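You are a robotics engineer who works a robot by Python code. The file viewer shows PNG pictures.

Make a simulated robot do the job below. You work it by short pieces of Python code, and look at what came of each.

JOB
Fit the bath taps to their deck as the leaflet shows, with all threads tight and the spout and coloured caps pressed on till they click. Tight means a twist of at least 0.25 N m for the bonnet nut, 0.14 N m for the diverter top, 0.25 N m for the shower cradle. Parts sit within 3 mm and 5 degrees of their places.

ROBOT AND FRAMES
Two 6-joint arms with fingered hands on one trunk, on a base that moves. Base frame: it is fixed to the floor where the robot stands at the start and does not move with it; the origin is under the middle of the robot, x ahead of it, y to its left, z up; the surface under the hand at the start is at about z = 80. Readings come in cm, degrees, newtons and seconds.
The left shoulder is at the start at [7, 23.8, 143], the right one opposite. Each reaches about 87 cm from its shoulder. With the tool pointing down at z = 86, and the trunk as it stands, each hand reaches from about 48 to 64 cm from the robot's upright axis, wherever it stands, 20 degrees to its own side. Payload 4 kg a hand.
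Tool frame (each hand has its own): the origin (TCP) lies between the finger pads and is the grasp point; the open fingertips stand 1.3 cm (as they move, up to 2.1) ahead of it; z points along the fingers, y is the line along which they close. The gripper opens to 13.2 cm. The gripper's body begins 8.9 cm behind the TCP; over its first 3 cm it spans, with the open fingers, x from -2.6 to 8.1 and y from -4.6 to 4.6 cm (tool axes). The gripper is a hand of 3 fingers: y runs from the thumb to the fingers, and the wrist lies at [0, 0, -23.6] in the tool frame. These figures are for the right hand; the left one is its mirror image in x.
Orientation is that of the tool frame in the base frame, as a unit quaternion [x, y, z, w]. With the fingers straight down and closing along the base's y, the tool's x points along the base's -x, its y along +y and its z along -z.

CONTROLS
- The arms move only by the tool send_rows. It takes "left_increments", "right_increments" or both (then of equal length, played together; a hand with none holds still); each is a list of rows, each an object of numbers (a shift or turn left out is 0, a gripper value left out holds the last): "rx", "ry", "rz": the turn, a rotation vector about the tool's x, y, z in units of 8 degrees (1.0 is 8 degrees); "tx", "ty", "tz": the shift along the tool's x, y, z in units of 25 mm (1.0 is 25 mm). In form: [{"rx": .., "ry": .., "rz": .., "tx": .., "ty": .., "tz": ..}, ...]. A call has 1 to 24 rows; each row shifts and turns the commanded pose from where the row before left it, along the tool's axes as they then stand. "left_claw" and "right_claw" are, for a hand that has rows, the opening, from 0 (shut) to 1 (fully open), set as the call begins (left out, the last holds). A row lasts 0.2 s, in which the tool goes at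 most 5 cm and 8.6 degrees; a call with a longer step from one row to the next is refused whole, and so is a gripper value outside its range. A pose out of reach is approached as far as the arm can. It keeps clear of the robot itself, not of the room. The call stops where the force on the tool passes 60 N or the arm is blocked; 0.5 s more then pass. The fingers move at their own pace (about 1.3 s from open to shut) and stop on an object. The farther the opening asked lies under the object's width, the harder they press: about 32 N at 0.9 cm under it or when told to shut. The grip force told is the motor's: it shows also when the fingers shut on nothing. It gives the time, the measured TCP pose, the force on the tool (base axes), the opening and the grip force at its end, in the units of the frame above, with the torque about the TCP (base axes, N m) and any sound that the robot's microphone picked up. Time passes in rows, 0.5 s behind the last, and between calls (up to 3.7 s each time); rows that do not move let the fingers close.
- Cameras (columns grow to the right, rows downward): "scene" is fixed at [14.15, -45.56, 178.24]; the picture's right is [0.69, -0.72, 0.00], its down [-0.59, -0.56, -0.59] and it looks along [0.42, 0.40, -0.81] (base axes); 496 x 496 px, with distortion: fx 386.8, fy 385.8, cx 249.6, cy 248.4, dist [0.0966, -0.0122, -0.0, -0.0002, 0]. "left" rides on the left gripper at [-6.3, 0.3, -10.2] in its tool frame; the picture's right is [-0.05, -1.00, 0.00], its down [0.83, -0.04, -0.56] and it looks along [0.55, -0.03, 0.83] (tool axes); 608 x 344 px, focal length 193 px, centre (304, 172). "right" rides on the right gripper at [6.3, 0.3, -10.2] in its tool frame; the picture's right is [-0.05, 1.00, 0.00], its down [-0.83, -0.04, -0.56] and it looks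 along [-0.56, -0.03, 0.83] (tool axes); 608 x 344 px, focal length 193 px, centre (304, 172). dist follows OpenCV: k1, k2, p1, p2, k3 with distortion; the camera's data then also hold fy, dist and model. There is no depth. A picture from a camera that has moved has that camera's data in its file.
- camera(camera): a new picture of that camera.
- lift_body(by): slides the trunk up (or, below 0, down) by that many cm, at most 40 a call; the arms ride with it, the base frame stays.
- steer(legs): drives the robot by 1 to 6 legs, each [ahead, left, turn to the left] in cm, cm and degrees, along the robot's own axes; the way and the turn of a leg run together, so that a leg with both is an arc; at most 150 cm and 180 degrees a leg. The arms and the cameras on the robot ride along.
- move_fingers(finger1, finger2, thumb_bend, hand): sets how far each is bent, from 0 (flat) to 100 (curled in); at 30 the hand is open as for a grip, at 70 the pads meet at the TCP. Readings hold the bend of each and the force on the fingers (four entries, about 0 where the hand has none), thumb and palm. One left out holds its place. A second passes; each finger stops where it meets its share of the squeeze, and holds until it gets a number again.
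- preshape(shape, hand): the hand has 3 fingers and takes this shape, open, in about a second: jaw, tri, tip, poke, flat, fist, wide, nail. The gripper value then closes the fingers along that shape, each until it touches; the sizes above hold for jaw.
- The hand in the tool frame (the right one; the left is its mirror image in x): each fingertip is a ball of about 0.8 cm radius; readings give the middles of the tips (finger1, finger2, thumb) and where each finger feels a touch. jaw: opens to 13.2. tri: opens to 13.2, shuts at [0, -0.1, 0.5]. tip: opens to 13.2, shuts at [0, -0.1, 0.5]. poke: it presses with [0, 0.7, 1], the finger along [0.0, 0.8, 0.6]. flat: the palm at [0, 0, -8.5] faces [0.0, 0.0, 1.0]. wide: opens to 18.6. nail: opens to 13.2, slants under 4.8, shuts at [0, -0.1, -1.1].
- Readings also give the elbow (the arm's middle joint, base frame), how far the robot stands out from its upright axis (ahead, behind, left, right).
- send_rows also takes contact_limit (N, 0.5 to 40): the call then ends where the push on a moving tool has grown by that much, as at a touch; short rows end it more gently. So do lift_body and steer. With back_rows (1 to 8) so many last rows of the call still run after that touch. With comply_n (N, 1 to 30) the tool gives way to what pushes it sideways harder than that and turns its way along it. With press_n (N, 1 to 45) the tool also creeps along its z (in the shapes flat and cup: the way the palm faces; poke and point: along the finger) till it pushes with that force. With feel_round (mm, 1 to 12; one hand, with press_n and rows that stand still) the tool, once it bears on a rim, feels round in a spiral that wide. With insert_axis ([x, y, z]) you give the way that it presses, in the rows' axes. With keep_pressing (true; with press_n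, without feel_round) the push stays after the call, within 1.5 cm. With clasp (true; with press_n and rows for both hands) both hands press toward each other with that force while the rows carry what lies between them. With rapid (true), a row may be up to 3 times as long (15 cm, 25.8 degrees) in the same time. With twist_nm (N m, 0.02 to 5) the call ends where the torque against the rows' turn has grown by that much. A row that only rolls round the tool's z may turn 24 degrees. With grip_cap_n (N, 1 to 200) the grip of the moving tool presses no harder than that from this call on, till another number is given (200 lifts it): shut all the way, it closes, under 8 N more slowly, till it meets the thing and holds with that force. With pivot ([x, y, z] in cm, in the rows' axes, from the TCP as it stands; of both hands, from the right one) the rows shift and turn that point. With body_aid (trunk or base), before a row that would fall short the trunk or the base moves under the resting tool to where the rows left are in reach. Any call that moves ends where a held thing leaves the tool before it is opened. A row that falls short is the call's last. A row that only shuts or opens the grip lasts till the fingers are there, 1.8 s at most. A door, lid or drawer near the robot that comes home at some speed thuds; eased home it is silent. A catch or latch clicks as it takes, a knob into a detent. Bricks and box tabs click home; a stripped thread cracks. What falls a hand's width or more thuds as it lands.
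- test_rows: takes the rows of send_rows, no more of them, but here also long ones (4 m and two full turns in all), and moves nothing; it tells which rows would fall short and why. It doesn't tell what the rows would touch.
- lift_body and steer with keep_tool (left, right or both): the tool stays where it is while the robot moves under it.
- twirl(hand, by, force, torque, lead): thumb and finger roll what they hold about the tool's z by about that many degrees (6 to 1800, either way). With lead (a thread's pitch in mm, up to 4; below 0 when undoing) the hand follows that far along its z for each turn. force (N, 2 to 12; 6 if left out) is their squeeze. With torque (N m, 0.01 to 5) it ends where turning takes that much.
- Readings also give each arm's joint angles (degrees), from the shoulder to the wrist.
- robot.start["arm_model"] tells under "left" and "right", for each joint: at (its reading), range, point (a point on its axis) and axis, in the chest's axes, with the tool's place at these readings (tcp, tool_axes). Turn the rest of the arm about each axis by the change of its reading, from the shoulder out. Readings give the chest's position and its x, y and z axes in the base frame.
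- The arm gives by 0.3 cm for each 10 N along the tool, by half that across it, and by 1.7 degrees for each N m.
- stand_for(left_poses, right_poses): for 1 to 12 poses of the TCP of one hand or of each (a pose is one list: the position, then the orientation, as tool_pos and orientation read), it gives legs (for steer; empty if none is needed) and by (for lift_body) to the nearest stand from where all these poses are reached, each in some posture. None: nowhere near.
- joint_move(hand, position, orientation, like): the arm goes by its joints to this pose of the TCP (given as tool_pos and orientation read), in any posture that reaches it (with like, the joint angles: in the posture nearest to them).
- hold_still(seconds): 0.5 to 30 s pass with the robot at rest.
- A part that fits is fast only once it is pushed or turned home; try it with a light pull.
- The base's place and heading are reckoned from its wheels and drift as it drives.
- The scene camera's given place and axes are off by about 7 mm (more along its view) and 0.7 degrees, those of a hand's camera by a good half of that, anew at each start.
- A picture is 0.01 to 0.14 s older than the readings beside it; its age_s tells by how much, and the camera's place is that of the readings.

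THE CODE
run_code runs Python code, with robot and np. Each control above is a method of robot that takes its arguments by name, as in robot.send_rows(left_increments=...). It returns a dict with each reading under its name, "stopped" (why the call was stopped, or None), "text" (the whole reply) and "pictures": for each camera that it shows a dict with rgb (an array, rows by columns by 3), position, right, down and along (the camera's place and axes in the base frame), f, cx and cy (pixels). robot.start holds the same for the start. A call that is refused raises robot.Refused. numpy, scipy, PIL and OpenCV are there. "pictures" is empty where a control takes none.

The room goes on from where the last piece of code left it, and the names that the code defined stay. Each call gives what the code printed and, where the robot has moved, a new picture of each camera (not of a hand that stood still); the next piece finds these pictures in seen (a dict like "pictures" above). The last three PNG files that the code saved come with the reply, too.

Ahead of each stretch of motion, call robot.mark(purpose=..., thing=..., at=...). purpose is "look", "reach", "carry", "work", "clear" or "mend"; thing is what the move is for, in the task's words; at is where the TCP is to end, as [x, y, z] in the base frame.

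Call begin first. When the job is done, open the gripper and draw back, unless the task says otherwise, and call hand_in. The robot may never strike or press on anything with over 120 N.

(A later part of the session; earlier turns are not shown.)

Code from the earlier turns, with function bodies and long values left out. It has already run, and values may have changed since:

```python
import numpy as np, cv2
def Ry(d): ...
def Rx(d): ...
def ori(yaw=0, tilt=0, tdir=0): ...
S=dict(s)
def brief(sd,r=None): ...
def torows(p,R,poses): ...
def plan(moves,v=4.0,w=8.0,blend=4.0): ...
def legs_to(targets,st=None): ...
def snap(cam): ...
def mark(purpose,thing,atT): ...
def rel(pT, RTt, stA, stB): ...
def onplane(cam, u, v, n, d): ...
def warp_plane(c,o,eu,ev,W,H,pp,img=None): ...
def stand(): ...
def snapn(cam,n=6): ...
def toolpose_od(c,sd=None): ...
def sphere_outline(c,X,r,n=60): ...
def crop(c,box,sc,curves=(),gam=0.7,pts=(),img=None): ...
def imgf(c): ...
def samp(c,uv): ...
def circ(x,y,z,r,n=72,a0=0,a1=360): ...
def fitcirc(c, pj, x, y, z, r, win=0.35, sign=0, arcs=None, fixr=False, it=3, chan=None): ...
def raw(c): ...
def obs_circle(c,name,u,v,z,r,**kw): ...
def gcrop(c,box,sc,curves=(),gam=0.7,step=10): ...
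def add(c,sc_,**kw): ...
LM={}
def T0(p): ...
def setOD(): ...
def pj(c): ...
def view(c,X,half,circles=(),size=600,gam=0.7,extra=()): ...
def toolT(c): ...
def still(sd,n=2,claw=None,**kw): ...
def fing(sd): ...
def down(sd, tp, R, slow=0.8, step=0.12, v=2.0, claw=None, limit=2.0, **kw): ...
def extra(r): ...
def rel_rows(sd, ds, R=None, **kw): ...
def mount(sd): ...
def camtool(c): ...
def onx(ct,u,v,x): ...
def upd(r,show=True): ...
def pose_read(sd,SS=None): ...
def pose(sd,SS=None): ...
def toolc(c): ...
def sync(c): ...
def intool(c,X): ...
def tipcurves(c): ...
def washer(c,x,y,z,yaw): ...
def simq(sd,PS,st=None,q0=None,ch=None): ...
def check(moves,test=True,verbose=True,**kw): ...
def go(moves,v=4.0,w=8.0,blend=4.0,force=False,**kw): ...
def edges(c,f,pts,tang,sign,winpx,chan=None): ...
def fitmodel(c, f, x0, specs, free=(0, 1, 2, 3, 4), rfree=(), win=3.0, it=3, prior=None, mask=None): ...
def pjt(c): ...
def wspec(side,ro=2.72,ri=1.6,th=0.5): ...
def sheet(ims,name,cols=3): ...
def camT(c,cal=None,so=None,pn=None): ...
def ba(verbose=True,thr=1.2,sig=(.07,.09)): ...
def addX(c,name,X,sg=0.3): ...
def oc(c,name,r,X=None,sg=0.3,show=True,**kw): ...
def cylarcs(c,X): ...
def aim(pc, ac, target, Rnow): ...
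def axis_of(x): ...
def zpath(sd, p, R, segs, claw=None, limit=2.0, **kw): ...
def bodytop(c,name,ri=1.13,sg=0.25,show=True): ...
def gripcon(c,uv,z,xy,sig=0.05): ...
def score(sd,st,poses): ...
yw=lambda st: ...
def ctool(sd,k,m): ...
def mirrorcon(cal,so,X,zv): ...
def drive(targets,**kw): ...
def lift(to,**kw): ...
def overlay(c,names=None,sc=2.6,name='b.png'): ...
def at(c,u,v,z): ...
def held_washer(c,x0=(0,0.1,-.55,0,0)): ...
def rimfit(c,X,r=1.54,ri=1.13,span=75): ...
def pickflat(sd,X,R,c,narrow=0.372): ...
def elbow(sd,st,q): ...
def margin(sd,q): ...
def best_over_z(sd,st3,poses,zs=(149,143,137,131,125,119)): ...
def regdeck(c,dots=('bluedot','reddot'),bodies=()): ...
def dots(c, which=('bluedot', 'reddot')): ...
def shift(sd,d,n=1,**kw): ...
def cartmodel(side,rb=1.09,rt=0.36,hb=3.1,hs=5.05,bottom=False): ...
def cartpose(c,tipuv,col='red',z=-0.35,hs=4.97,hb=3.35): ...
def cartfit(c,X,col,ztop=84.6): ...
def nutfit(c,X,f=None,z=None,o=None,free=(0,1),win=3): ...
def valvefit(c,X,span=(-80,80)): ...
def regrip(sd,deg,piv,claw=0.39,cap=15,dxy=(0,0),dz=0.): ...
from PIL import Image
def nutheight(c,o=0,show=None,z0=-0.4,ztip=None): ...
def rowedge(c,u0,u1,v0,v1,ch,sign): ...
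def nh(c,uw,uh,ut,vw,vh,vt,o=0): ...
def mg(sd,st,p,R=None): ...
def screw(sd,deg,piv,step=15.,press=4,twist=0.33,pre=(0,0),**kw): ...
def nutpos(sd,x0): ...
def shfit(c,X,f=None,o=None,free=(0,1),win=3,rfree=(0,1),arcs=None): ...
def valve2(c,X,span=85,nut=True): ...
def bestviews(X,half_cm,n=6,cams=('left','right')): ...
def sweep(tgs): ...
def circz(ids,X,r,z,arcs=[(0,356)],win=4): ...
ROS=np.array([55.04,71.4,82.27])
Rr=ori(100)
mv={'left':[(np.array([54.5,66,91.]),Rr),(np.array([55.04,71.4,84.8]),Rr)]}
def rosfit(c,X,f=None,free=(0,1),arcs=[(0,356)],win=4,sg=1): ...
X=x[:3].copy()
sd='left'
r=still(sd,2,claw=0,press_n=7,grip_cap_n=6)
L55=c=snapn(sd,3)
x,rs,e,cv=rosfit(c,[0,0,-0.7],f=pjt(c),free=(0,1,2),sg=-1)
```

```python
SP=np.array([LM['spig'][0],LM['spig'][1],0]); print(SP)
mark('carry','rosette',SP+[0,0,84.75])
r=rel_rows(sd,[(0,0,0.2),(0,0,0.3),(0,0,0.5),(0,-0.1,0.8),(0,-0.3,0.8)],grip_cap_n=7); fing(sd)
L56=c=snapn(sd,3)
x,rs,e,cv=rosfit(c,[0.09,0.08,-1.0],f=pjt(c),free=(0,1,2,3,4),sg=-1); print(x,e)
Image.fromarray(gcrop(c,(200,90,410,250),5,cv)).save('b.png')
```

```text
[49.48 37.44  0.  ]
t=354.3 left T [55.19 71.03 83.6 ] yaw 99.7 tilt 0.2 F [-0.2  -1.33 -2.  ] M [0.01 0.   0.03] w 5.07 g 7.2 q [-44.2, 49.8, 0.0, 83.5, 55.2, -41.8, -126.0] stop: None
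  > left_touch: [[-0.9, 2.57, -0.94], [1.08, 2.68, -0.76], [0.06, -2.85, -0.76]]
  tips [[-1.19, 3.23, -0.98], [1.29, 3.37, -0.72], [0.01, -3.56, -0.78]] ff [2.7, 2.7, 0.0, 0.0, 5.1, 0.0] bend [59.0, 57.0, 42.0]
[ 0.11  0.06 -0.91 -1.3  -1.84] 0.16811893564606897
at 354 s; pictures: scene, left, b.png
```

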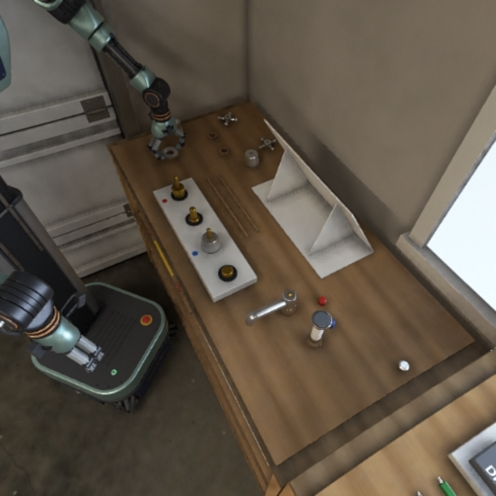

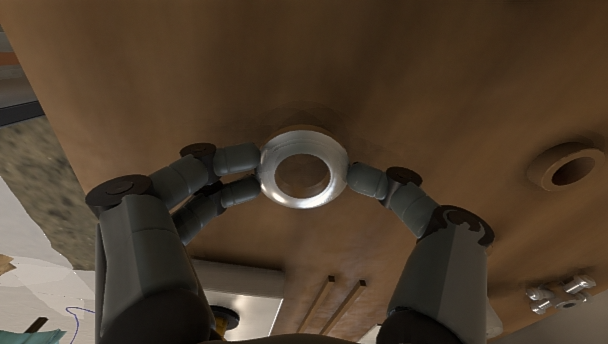

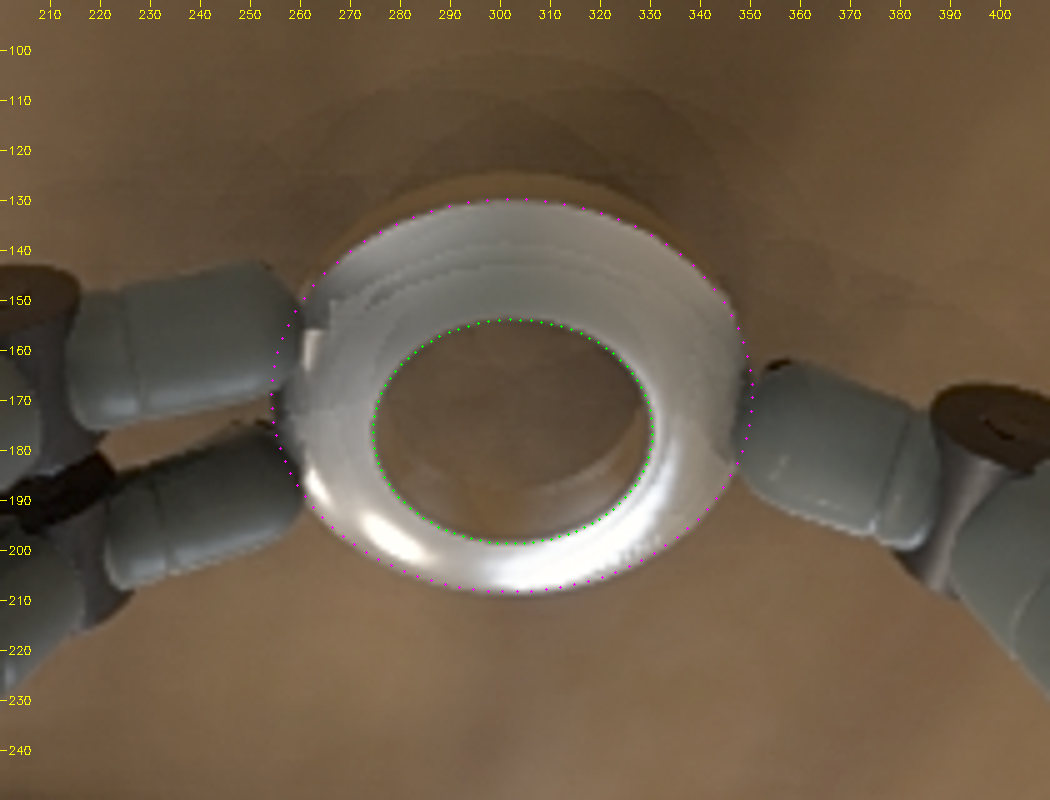

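```python
pcRo=x[:3].copy(); acRo=(Rx(x[3])@Ry(x[4]))@np.array([0,0,1.])
tp,Rr2=aim(pcRo,acRo,SP+[0,0,91.9],ori(100))
mv={'left':[(np.array([56,64,87.5]),ori(100)),(np.array([55,55,94.8]),ori(100)),(np.array([50.3,40,94.6]),Rr2),(tp,Rr2)]}
print(check(mv,blend=3,v=3.2))
r=go(mv,blend=3,v=3.2); fing('left')
L57=c=snapn(sd,3)
x,rs,e,cv=rosfit(c,pcRo,f=pjt(c),free=(0,1,2,3,4),sg=-1); print(x,e)
Image.fromarray(gcrop(c,(220,70,390,230),6,cv+[pj(c)(circ(SP[0],SP[1],84.3,2.73,60)),pj(c)(circ(SP[0],SP[1],89.75,.92,30))])).save('b.png')
```

```text
left 14 rows, ik 0.0 dq 8 end [ -10.    8.    0.  101.    7.  -89. -117.] min [ -44.    8.    0.   84.    7.  -92. -126.] max [ -10.   55.    0.  112.   55.  -42. -101.] elbow l 63.0 83.0 z 117.0
True
t=357.6 left T [49.4  37.56 90.91] yaw 100.2 tilt 2.3 F [-0.6   0.23 -0.7 ] M [-0.02  0.02  0.01] w 5.07 g 6.5 q [-10.8, 8.0, 0.0, 101.6, 7.2, -88.4, -116.5] stop: None
  > left_touch: [[-0.9, 2.61, -0.89], [1.13, 2.7, -0.77], [0.09, -2.79, -0.84]]
  tips [[-1.19, 3.23, -0.98], [1.29, 3.37, -0.72], [0.01, -3.56, -0.78]] ff [2.6, 2.7, 0.0, 0.1, 5.0, 0.0] bend [59.0, 57.0, 42.0]
[ 0.19  0.01 -0.74 -0.22 -1.35] 0.29085063486503454
at 358 s; pictures: scene, left, b.png
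```

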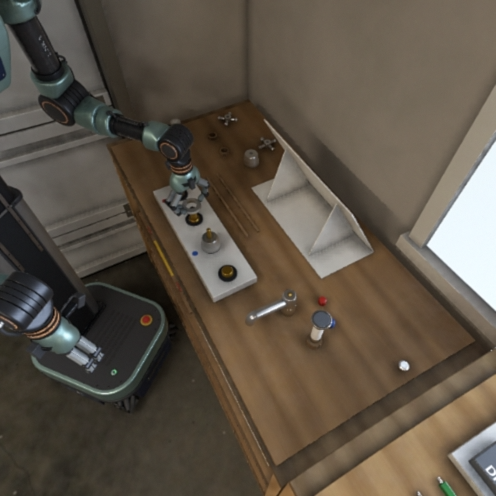

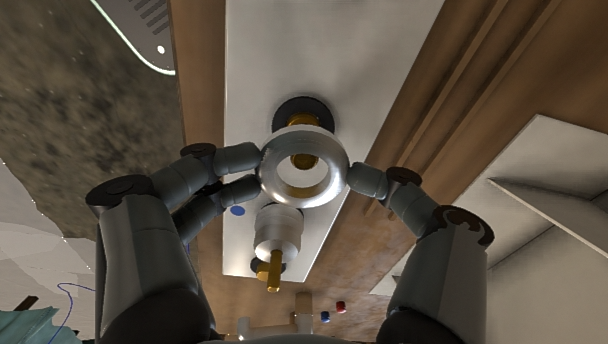

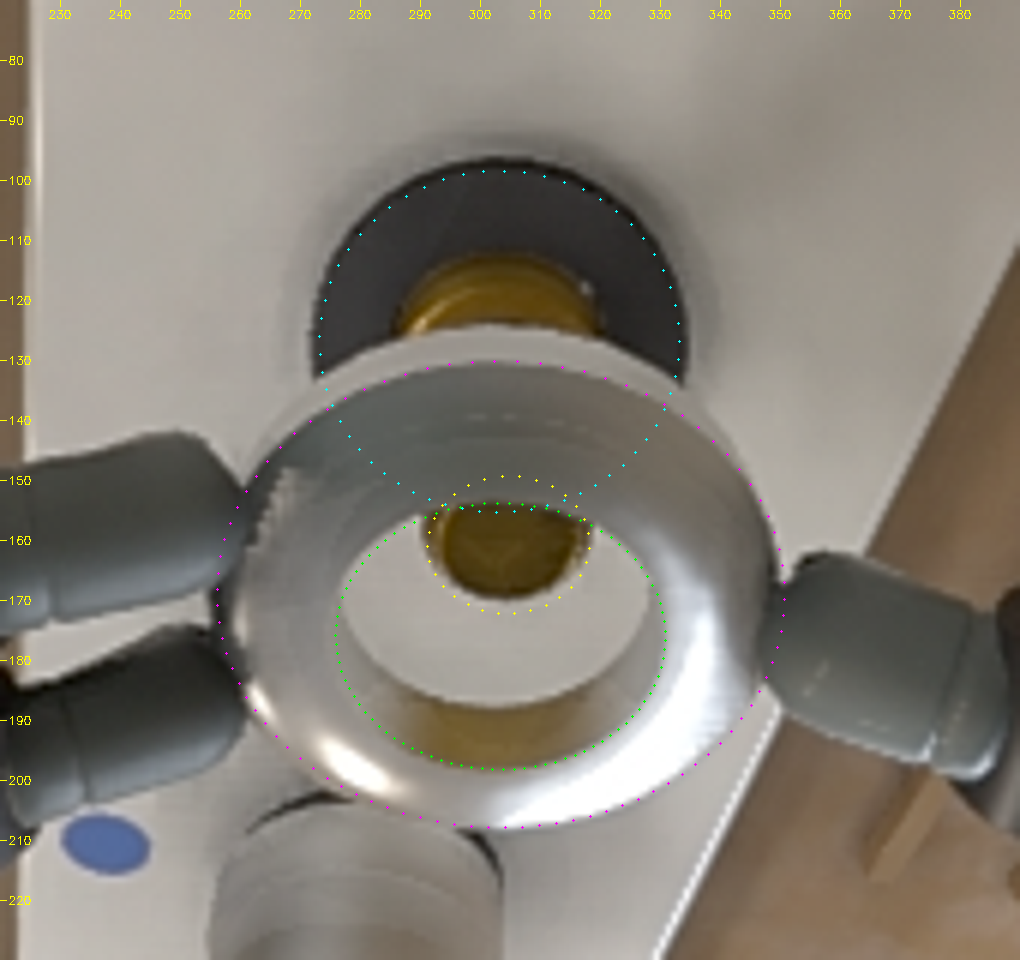

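```python
V,cvv=valvefit(c,SP)
a=cylarcs(c,V)
xp,rs,e,cvp=fitmodel(c,pj(c),[V[0],V[1],89.65,0,0],[(0.92,0,[(a-85,a+85)],1,(0,0,1))],free=(0,1),win=3); print('pin',xp[:3],e)
Image.fromarray(gcrop(c,(250,85,360,205),8,cvv+cvp)).save('b.png')
Vm=0.6*V+0.4*xp[:3]
sync(c); tp,Rr2=aim(pcRo+1.03*acRo,acRo,[Vm[0],Vm[1],84.75],pose('left')[1]); print(tp)
r=zpath('left',tp,Rr2,[(4.6,0.6),(1.2,0.6),(-0.35,0.12)],limit=2.0); fing('left')
L58=c=snapn(sd,3)
x,rs,e,cv=rosfit(c,pcRo,f=pjt(c),free=(0,1,2,3,4),sg=-1); print(x,e)
Image.fromarray(gcrop(c,(220,90,390,250),6,cv)).save('c.png')
```

```text
valve [49.43 37.6  84.3 ] 0.46 [-0.18  0.12  6.62]
pin [49.43 37.55 89.65] 0.11166800732547877
[49.5  37.67 84.87]
t=361.5 left T [49.7  37.45 85.61] yaw 100.2 tilt 2.3 F [-2.28 -0.42 -1.3 ] M [0.01 0.01 0.01] w 5.07 g 7.3 q [-8.9, 7.0, 0.0, 90.1, 6.5, -78.8, -118.0] stop: stopped in row 16 (left hand): the force on the tool changed by as much as was asked; the commanded pose now lies on the row's line, as far along as the tool got
  > left_touch: [[-0.85, 2.72, -0.91], [1.04, 2.81, -0.82], [0.11, -2.68, -0.84]]
  above ref: 0.74 22 rows
  tips [[-1.19, 3.23, -0.98], [1.29, 3.37, -0.72], [0.1, -3.4, -0.83]] ff [3.4, 3.3, 0.0, 0.1, 4.6, 0.0] bend [59.0, 57.0, 42.0]
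[ 0.15  0.08 -0.74 -0.08 -4.16] 0.22627493800885262
at 362 s; pictures: scene, left, b.png, c.png
```

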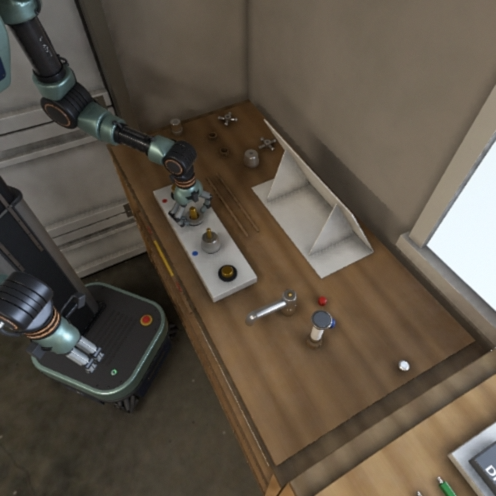

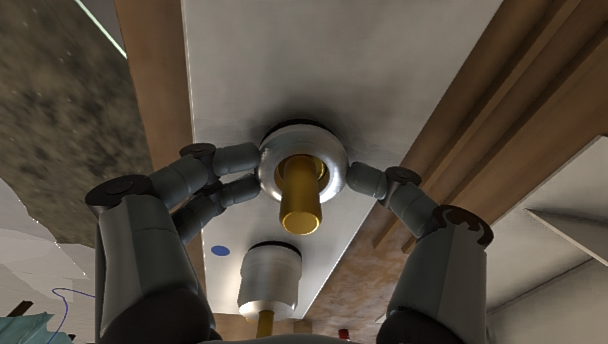

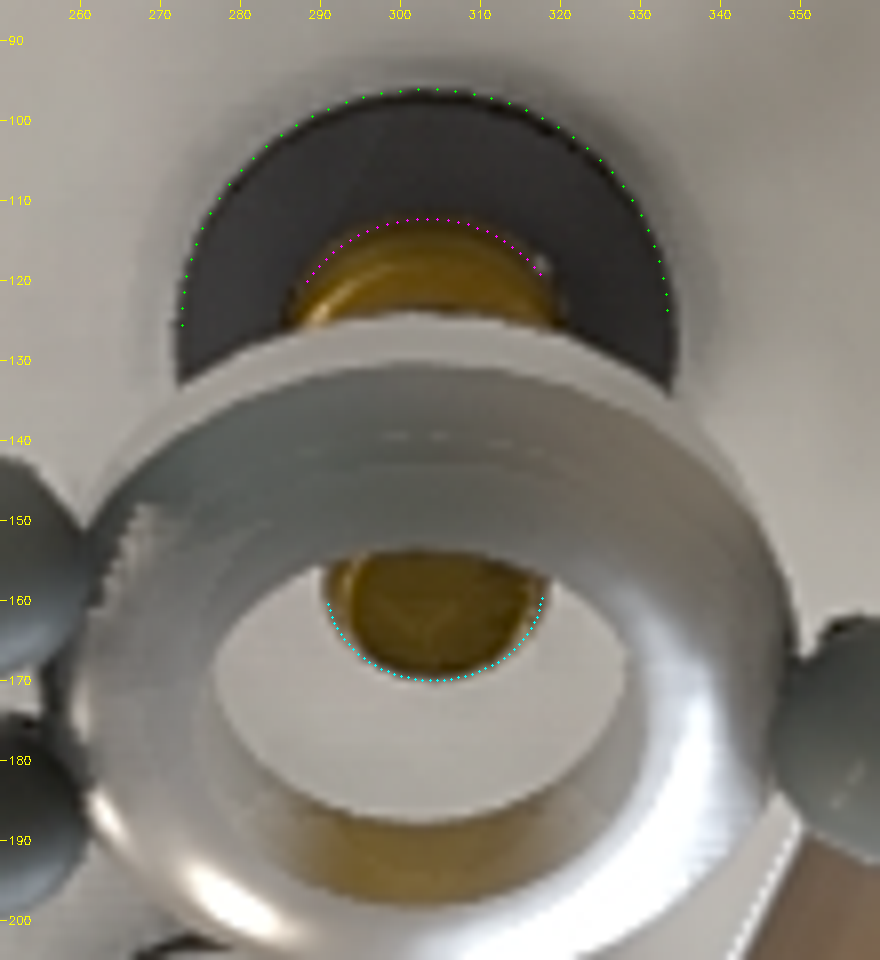

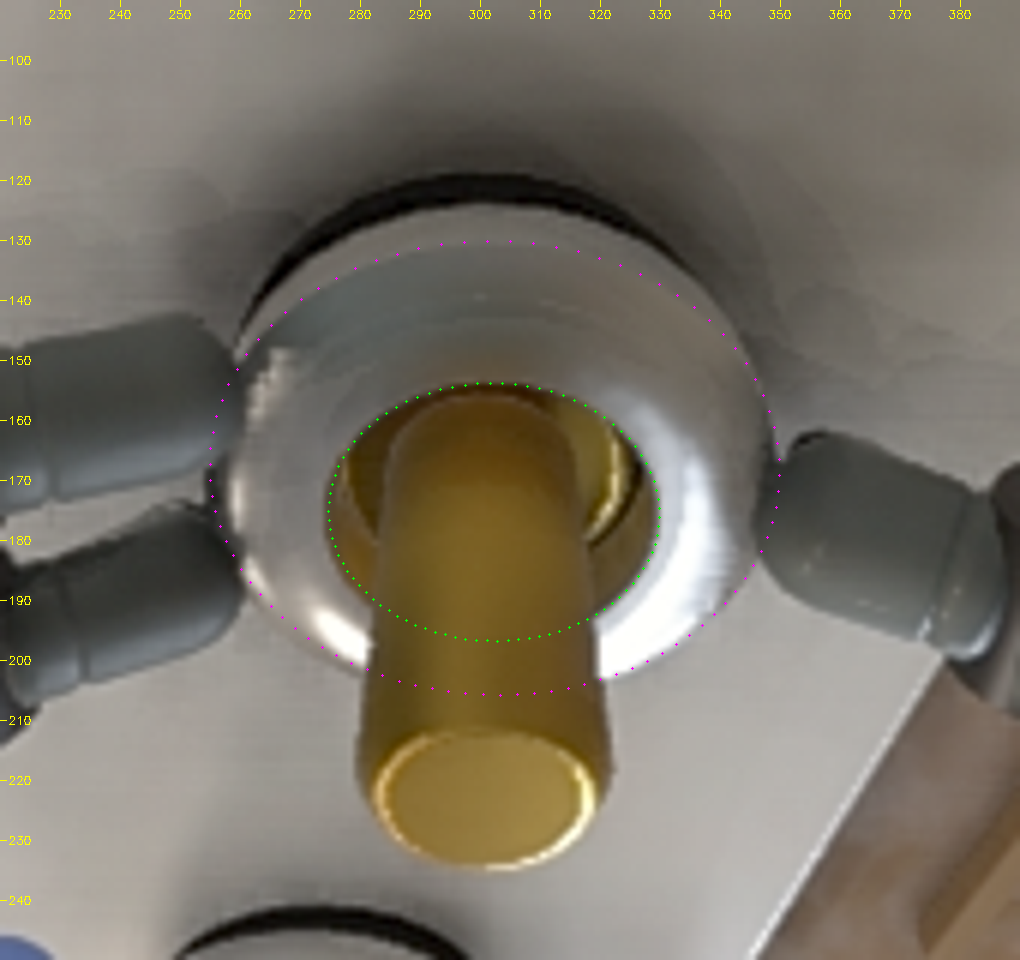

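```python
a=cylarcs(c,V)
xp,rs,e,cvp=fitmodel(c,pj(c),[V[0],V[1],89.75,0,0],[(0.83,0,[(0,356)],0)],free=(0,1),rfree=(0,),win=4); print('pin',xp[:3],rs,e)
xw,rs,e,cvw=fitmodel(c,pj(c),[V[0],V[1],84.3,0,0],[(2.76,0.1,[(a+180-45,a+180+45)],1)],free=(0,1),win=3); print('washer',xw[:3],e)
Vm=0.5*(xp[:3]+xw[:3]); col=intool(c,[Vm[0],Vm[1],85.4]); print('collar in tool',col,'rosette foot',pcRo+1.03*acRo,x[:3]+1.03*(Rx(x[3])@Ry(x[4]))@np.array([0,0,1.]))
```

```text
pin [49.36 37.52 89.75] [0.78] 0.20023408882659507
washer [49.37 37.63 84.3 ] 0.168212307030091
collar in tool [0.01 0.24 0.09] rosette foot [0.08 0.09 0.12] [0.07 0.08 0.28]
at 362 s; pictures: none, as the robot has not moved
```

```python
R=pose('left')[1]; d=R@np.array([-0.05,0.14,0])
r=rel_rows('left',[(d[0],d[1],0.0),(0,0,-0.1)]+[(0,0,-0.14)]*8,contact_limit=3.0); fing('left')
L59=c=snapn(sd,3)
x,rs,e,cv=rosfit(c,pcRo,f=pjt(c),free=(0,1,2,3,4),sg=-1); print(x,e,toolc(c)[0])
Image.fromarray(gcrop(c,(220,90,390,270),6,cv)).save('c.png')
```

```text
t=363.3 left T [49.56 37.49 85.18] yaw 100.3 tilt 2.5 F [-0.7  -0.12 -0.5 ] M [-0.01  0.04  0.  ] w 5.06 g 6.7 q [-8.9, 6.8, 0.0, 89.4, 6.2, -78.1, -118.1] stop: stopped in row 6 (left hand): the force on the tool changed by as much as was asked; the commanded pose now lies on the row's line, as far along as the tool got
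  > left_touch: [[-0.91, 2.57, -1.04], [1.08, 2.78, -0.69], [0.08, -2.77, -0.89]]
  tips [[-1.19, 3.23, -0.98], [1.29, 3.37, -0.72], [0.06, -3.44, -0.88]] ff [3.1, 3.0, 0.0, 0.1, 5.8, 0.0] bend [59.0, 57.0, 42.0]
[ 0.13  0.05 -0.86 -0.63 -2.57] 0.2370032090049506 [49.66 37.55 85.08]
at 363 s; pictures: scene, left, c.png
```

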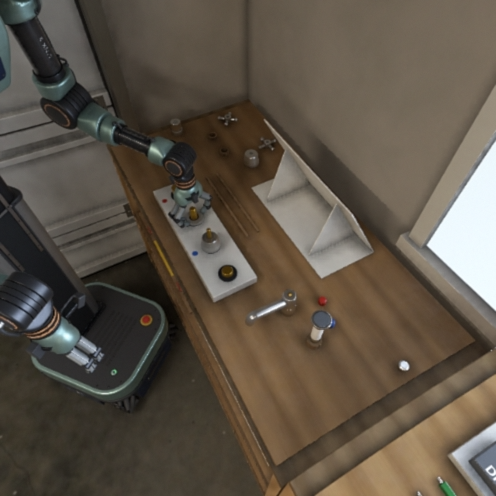

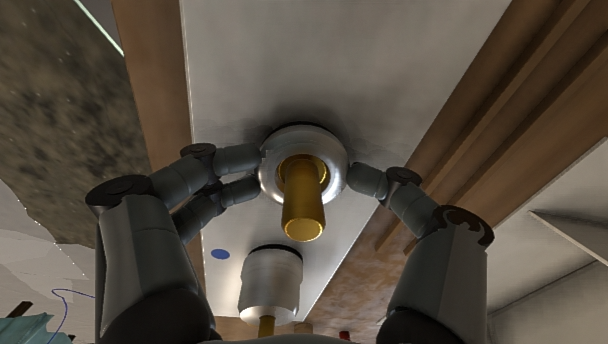

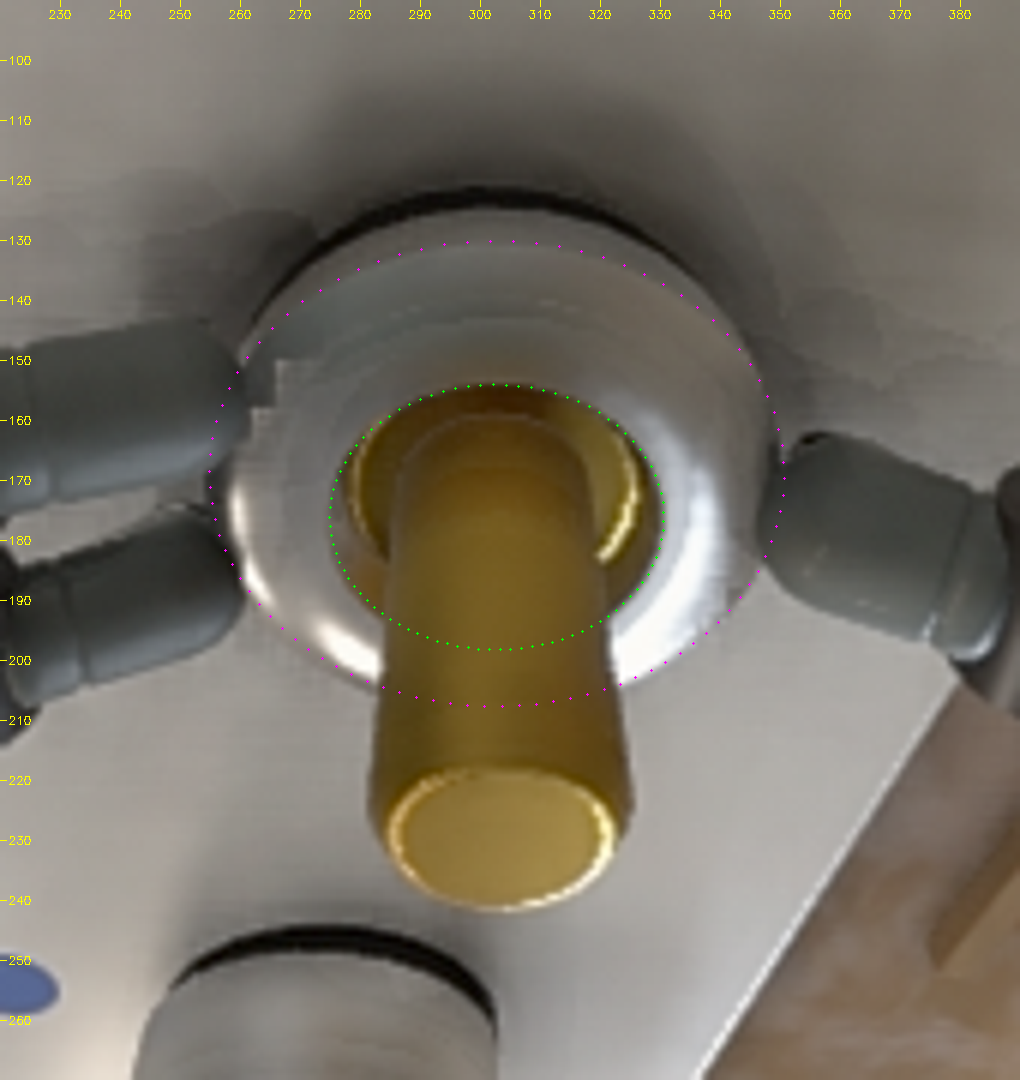

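```python
mark('clear','rosette',[49.5,37.5,92])
r=still('left',1,claw=0.445,grip_cap_n=200); fing('left')
p0=pose('left')[0]
r=go({'left':[(np.r_[p0[:2],91.5],ori(100)),(np.array([52,39.5,95.5]),ori(100))]},v=3,blend=1.5)
L60=c=snapn('left',3)
x,rs,e,cv=rosfit(c,[SP[0],SP[1],85.8],win=4); print(x,e)
Image.fromarray(view(c,x[:3],50,extra=cv,size=800)).save('c.png')
SH=LM['shL']
print(mg('left',(*stand()[:3],137),(SH[0],SH[1],84.45),ori(100)))
mv={'left':[(np.array([64,52,99.]),ori(100)),(np.array([SH[0],SH[1],99.7]),ori(100))]}
check(mv)
```

```text
t=364.3 left T [49.59 37.48 85.18] yaw 100.3 tilt 2.5 F [ 0.16  0.47 -0.1 ] M [ 0.01 -0.06 -0.01] w 5.8 g 0.0 q [-8.8, 6.8, 0.0, 89.4, 6.2, -78.1, -118.1] stop: None
  tips [[-1.19, 3.75, -0.42], [1.24, 3.67, -0.46], [0.05, -3.85, -0.43]] ff [0.1, 0.0, 0.1, 0.0, 0.0, 0.0] bend [54.0, 54.0, 42.0]
t=365.8 left T [52.12 39.66 95.44] yaw 99.8 tilt 0.5 F [-0.03 -0.22 -0.3 ] M [ 0.01 -0.02 -0.04] w 5.83 g 0.1 q [-9.3, 17.9, 0.0, 106.9, 18.2, -96.8, -113.4] stop: None
[49.59 37.38 85.8   0.    0.  ] 0.6711912816688784
(np.float64(31.804365748277426), array([  15.73,   45.99,    0.  ,   51.8 ,   44.89,  -78.54, -145.31]))
left 10 rows, ik 0.01 dq 10 end [  13.   50.    0.   60.   49.  -83. -141.] min [ -17.   18.    0.   60.   18.  -97. -141.] max [  13.   57.    0.  107.   56.  -78. -108.] elbow l 67.0 77.0 z 119.0
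at 366 s; pictures: scene, left, c.png
```

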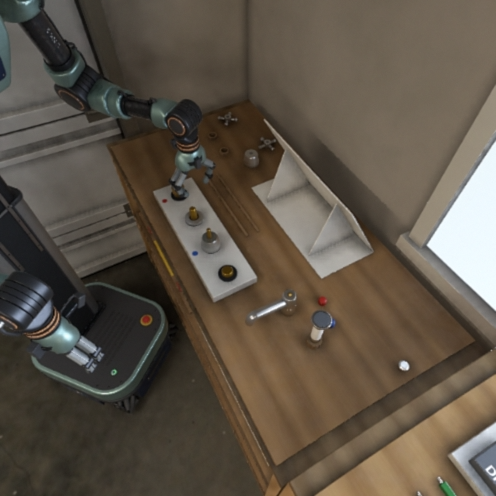

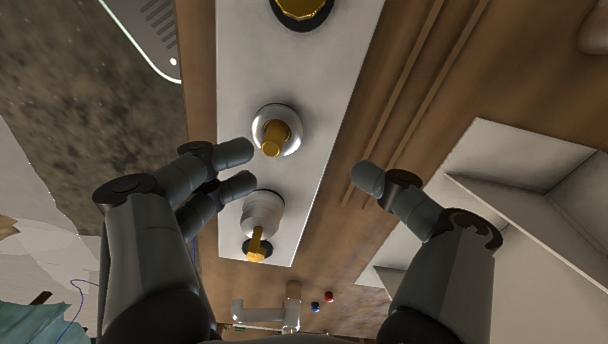

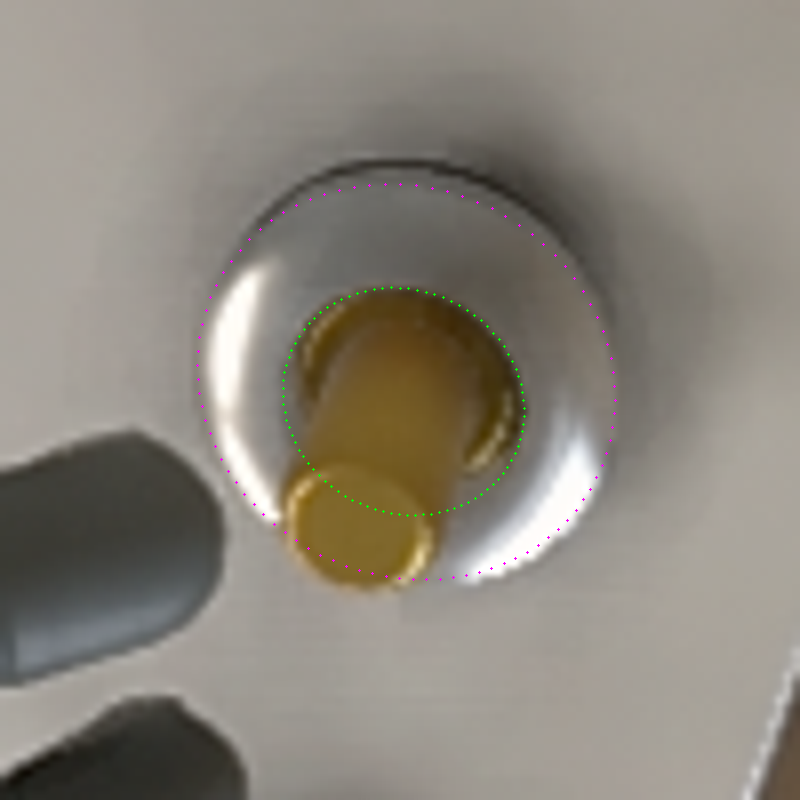

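```python
mark('reach','shroud',[SH[0],SH[1],84.45])
r=upd(robot.preshape(shape='tip',hand='left'))
r=go(mv,claw=0.53)
r=lift(137); brief('left')
L61=c=snapn('left',3)
x,rs,e,cv=shfit(c,[SH[0],SH[1],85.45],win=4); print(x,rs,e,intool(c,x[:3]))
Image.fromarray(view(c,x[:3],50,extra=cv+[pj(c)(circ(x[0],x[1],81.25,2.8,60))],size=800)).save('c.png')
```

```text
t=369.3 left T [79.98 54.71 99.55] yaw 100.0 tilt 0.4 F [0.01 0.95 1.  ] M [0.   0.03 0.  ] w 6.98 g 0.1 q [12.6, 50.2, 0.0, 59.5, 49.2, -82.6, -141.5] stop: None
chest 137.08 stop: None
t=371.2 left T [79.88 54.75 87.83] yaw 100.1 tilt 0.3 F [ 0.29  0.09 -0.3 ] M [0.02 0.03 0.01] w 6.98 g 0.1 q [12.4, 50.3, 0.0, 59.8, 49.2, -82.5, -141.3] stop: None
[79.91 54.9  85.45  0.    0.  ] [0.61 2.16] 0.07042263982366458 [-0.03  0.13  2.39]
at 371 s; pictures: scene, right, left, c.png
```

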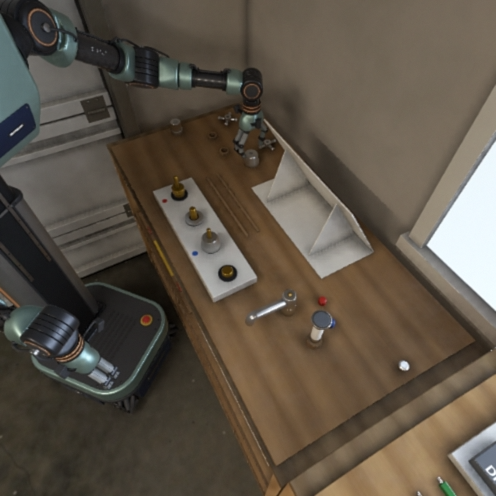

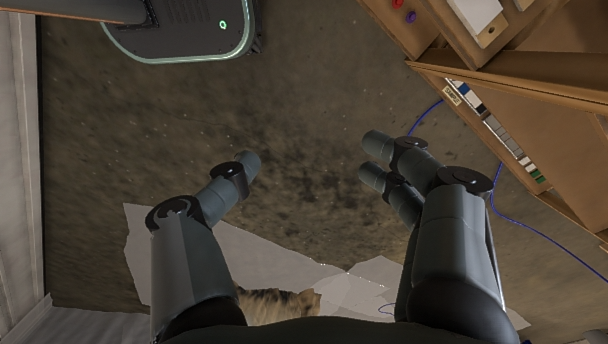

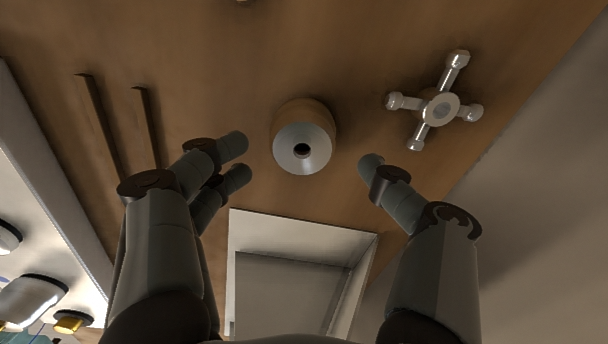

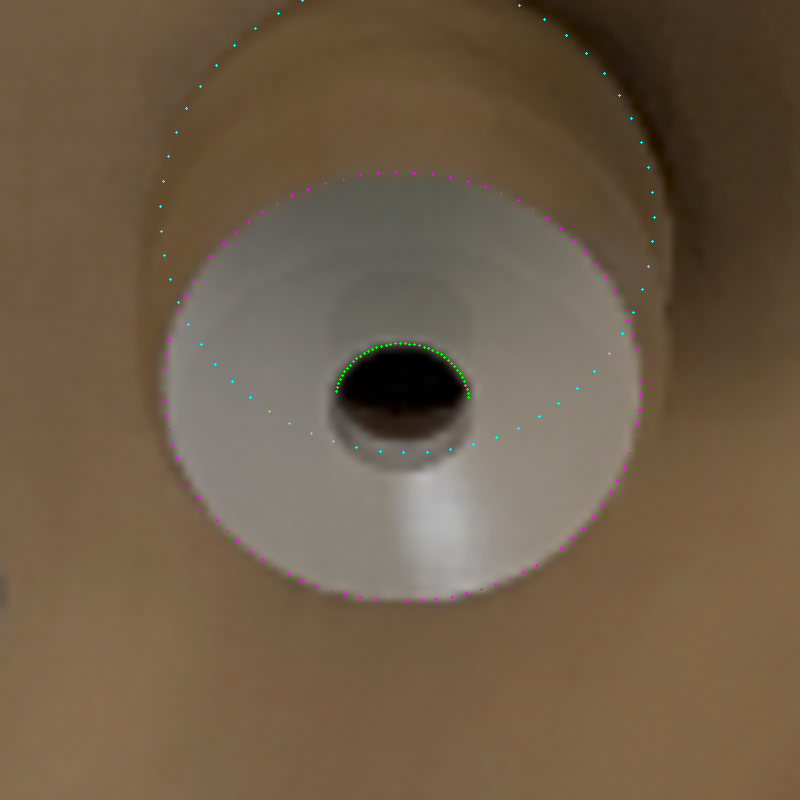

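```python
sync(c); X=x[:3].copy(); Rs=ori(100); tp=np.r_[X[:2],84.5]-0.15*Rs[:,1]
r=go({'left':[(tp,Rs)]},v=1.3,contact_limit=3)
r=still('left',4,claw=0,grip_cap_n=12); fing('left')
L62=c=snapn('left',3)
x,rs,e,cv=shfit(c,[0,0.15,-0.9],f=pjt(c),o=0,win=4,free=(0,1,2),rfree=()); print(x,rs,e)
pcS=x[:3].copy()
assert 4.0<S['left_gripper_width']<4.7 and S['left_finger_force']>9
HOT=np.array([LM['hot'][0],LM['hot'][1],0]); tp=HOT+[0,0,96.8]-Rs@np.array([pcS[0],pcS[1],0])
mark('carry','shroud',tp-[0,0,8.7])
r=lift(149)
mv={'left':[(np.array([66,53,97.5]),Rs),(tp,Rs)]}
r=go(mv)
L63=c=snapn('left',3)
x,rs,e,cv=shfit(c,pcS,f=pjt(c),o=0,win=4,free=(0,1,2),rfree=()); print(x,rs,e)
V,cvv=valve2(c,HOT)
for cc in (L62,L63):
    xb,rs,e,cvb=fitmodel(cc,pjt(cc),[0,0.15,3.3,0,0],[(2.86,0,[(130,230)],0)],free=(0,1),win=3); print('foot',xb[:3],e)
Image.fromarray(gcrop(c,(235,60,375,220),6,cv+cvv+cvb)).save('c.png')
```

```text
t=373.1 left T [79.8  54.77 84.5 ] yaw 100.1 tilt 0.3 F [ 0.44 -0.38  0.1 ] M [-0.    0.01 -0.05] w 6.98 g 0.0 q [15.0, 46.5, 0.0, 52.9, 45.7, -78.7, -144.8] stop: None
t=375.5 left T [79.82 54.91 84.66] yaw 100.0 tilt 0.3 F [0.38 0.12 0.  ] M [0.01 0.03 0.  ] w 4.44 g 11.8 q [14.6, 46.7, 0.0, 53.3, 45.9, -78.8, -144.6] stop: None
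  > left_touch: [[-0.79, 2.48, 0.49], [0.81, 2.33, 0.5], [0.03, -2.35, 0.42]]
  tips [[-1.16, 2.89, 0.52], [1.18, 3.01, 0.47], [-0.09, -3.13, 0.38]] ff [4.9, 5.1, 0.0, 0.0, 10.0, 0.1] bend [57.0, 57.0, 56.0]
[ 0.02  0.07 -0.87  0.    0.  ] [0.63 2.19] 0.11003351661560591
chest 149.02 stop: None
  > left_touch: [[-0.69, 2.39, 0.51], [0.98, 2.31, 0.53], [-0.01, -2.44, 0.38]]
t=380.5 left T [49.61 49.76 96.62] yaw 100.0 tilt 0.4 F [ 0.89  0.5  -2.3 ] M [ 0.02 -0.    0.  ] w 4.4 g 12.0 q [-29.9, 38.9, 0.0, 119.8, 32.9, -84.6, -100.0] stop: None
  > left_touch: [[-0.79, 2.41, 0.47], [0.94, 2.43, 0.48], [0.04, -2.41, 0.45]]
[ 0.    0.07 -0.87  0.    0.  ] [0.63 2.19] 0.12273214581294002
washer [49.59 49.56 84.3 ] 0.09 [ 0.25  0.14 12.39]
nut [49.51 49.72 88.08] 0.2 [0.06 0.18 8.61]
foot [0.01 0.09 3.3 ] 0.1290222162237272
foot [-0.    0.05  3.3 ] 0.12885162351493928
at 381 s; pictures: scene, right, left, c.png
```

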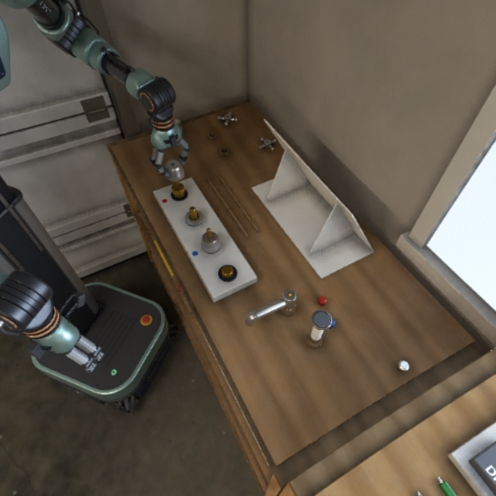

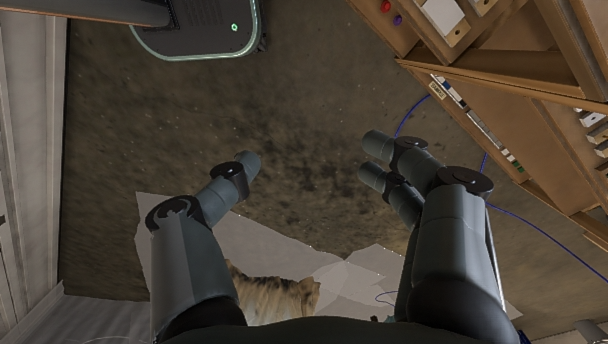

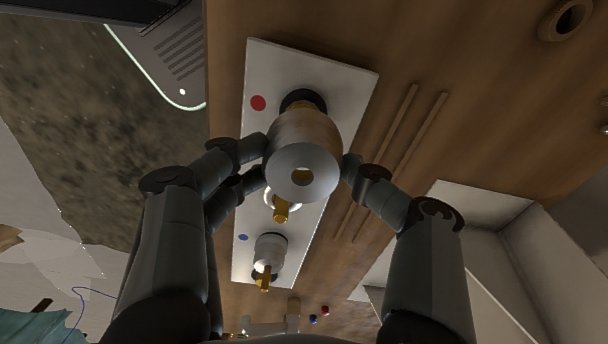

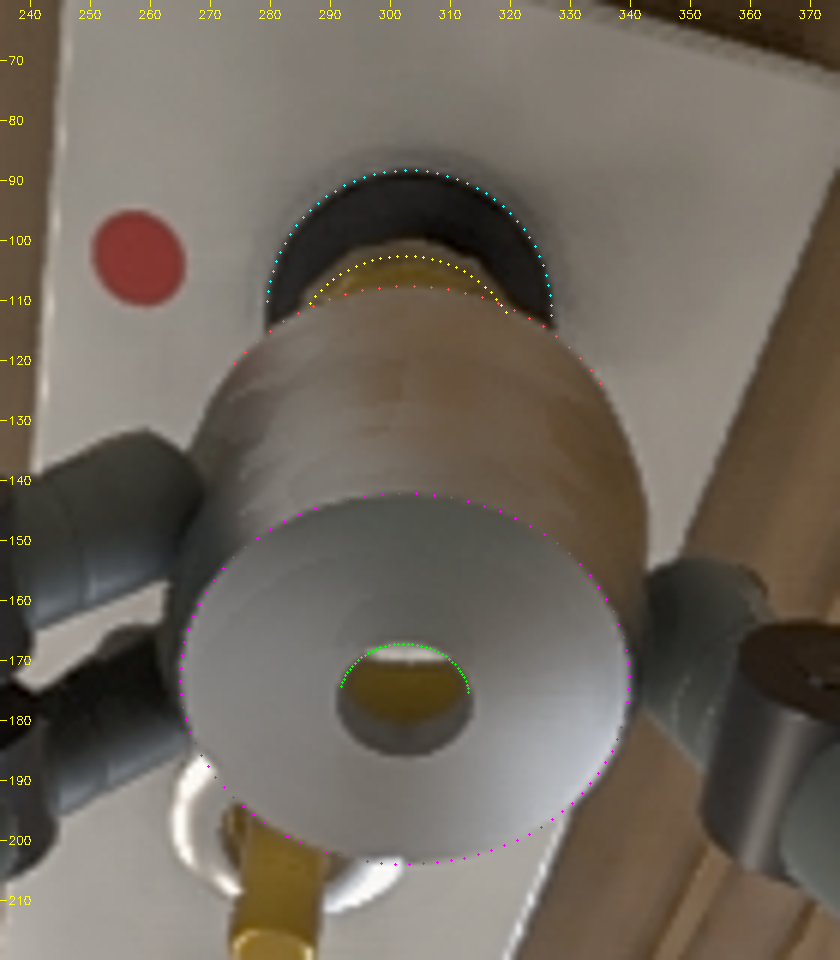

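```python
Xd,rr,e=fitcirc(c,pj(c),*at(c,258,103,84.31)[:2],84.31,.87,sign=1,chan=(0,1,1),win=.35); Vd=Xd+[5.22,-0.02,0]; print('dot',Xd,rr,intool(c,Vd))
Vm=0.65*V+0.35*Vd; Vm[1]+=0.02
sync(c); tp=np.r_[Vm[:2],88.1]-Rs@np.array([0.0,0.07,0]); print(tp,pose('left')[0])
r=zpath('left',tp,Rs,[(4.4,0.8),(3.0,0.24),(0.5,0.55),(-0.4,0.15)],limit=3.0)
L64=c=snapn('left',3)
x,rs,e,cv=shfit(c,pcS,f=pjt(c),o=0,win=4,free=(0,1,2),rfree=()); print(x,rs,e,toolc(c)[0])
Image.fromarray(gcrop(c,(235,80,375,250),6,cv)).save('c.png')
```

```text
dot [44.33 49.55 84.31] 0.881118841826392 [ 0.28  0.18 12.38]
[49.64 49.58 88.1 ] [49.67 49.77 96.69]
t=383.3 left T [49.49 49.46 92.28] yaw 100.0 tilt 0.4 F [ 1.43  1.1  -0.9 ] M [ 0.03 -0.03  0.03] w 4.4 g 11.9 q [-27.6, 30.3, 0.0, 112.1, 26.6, -82.0, -107.2] stop: stopped in row 9 (left hand): the force on the tool changed by as much as was asked; the commanded pose now lies on the row's line, as far along as the tool got
  > left_touch: [[-0.77, 2.37, 0.48], [0.83, 2.39, 0.56], [-0.06, -2.5, 0.43]]
  above ref: 4.18 23 rows
[-0.01  0.06 -0.87  0.    0.  ] [0.63 2.19] 0.09372067959046274 [49.45 49.47 92.31]
at 383 s; pictures: scene, left, c.png
```

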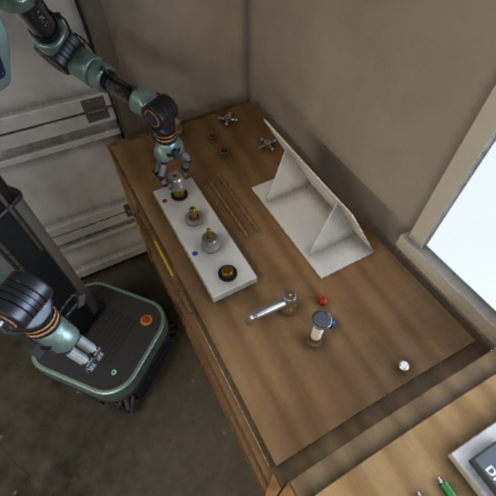

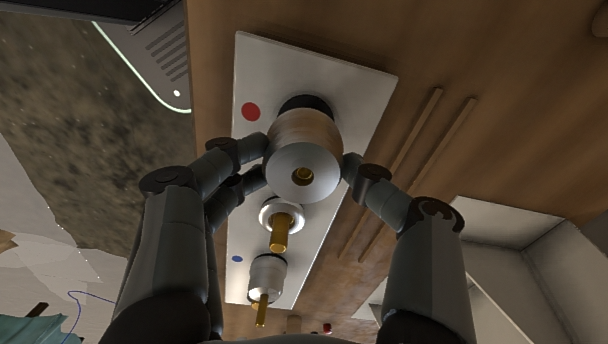

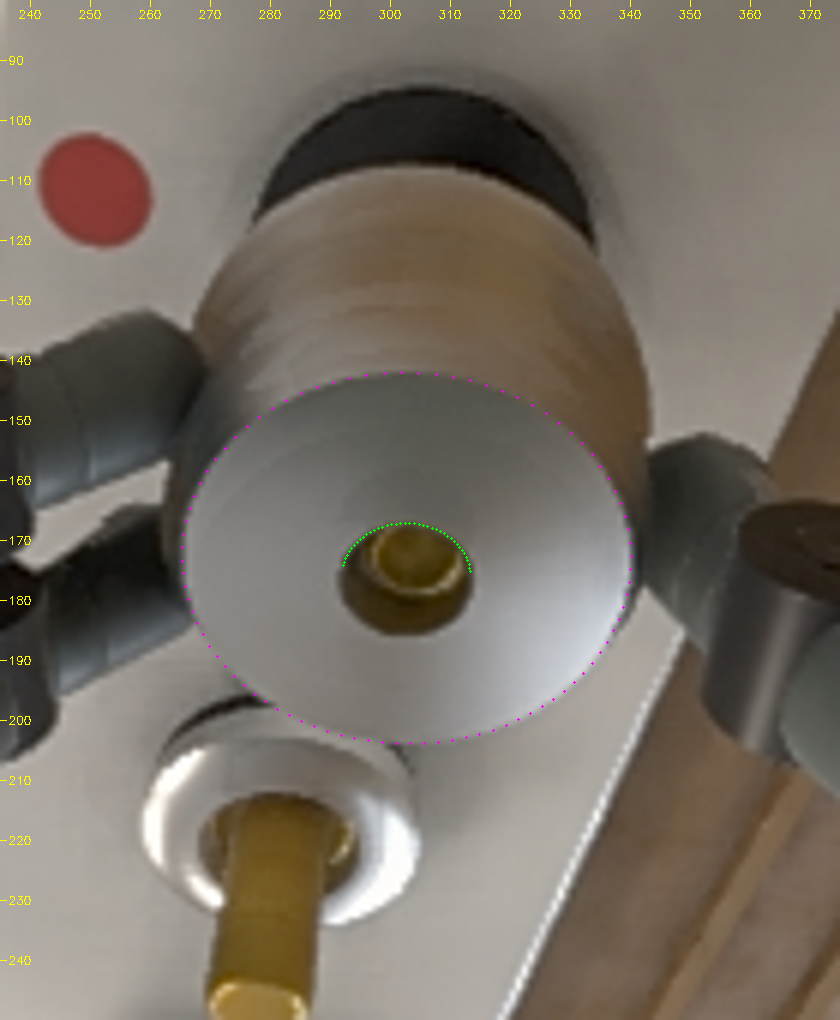

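```python
r=rel_rows('left',[(0.11,0.06,0.0),(0,0,-0.15),(0,0,-0.2),(0,0,-0.25),(0,0,-0.35)]+[(0,0,-0.55)]*5+[(0,0,-0.15)]*7,contact_limit=3.5)
L65=c=snapn('left',3)
x,rs,e,cv=shfit(c,pcS,f=pjt(c),o=0,win=4,free=(0,1,2),rfree=()); print(x,rs,e,toolc(c)[0])
Image.fromarray(gcrop(c,(235,80,375,250),6,cv)).save('c.png')
```

```text
t=386.8 left T [49.73 49.45 88.31] yaw 100.0 tilt 0.4 F [-0.82 -0.06 -0.3 ] M [-0.01  0.01  0.  ] w 4.38 g 12.3 q [-25.3, 25.6, 0.0, 103.9, 23.4, -77.4, -112.2] stop: stopped in row 14 (left hand): the force on the tool changed by as much as was asked; the commanded pose now lies on the row's line, as far along as the tool got
  > left_touch: [[-0.79, 2.34, 0.56], [0.89, 2.33, 0.52], [0.1, -2.39, 0.34]]
[-0.    0.07 -0.87  0.    0.  ] [0.63 2.19] 0.1001997761826694 [49.76 49.52 88.36]
at 387 s; pictures: scene, left, c.png
```

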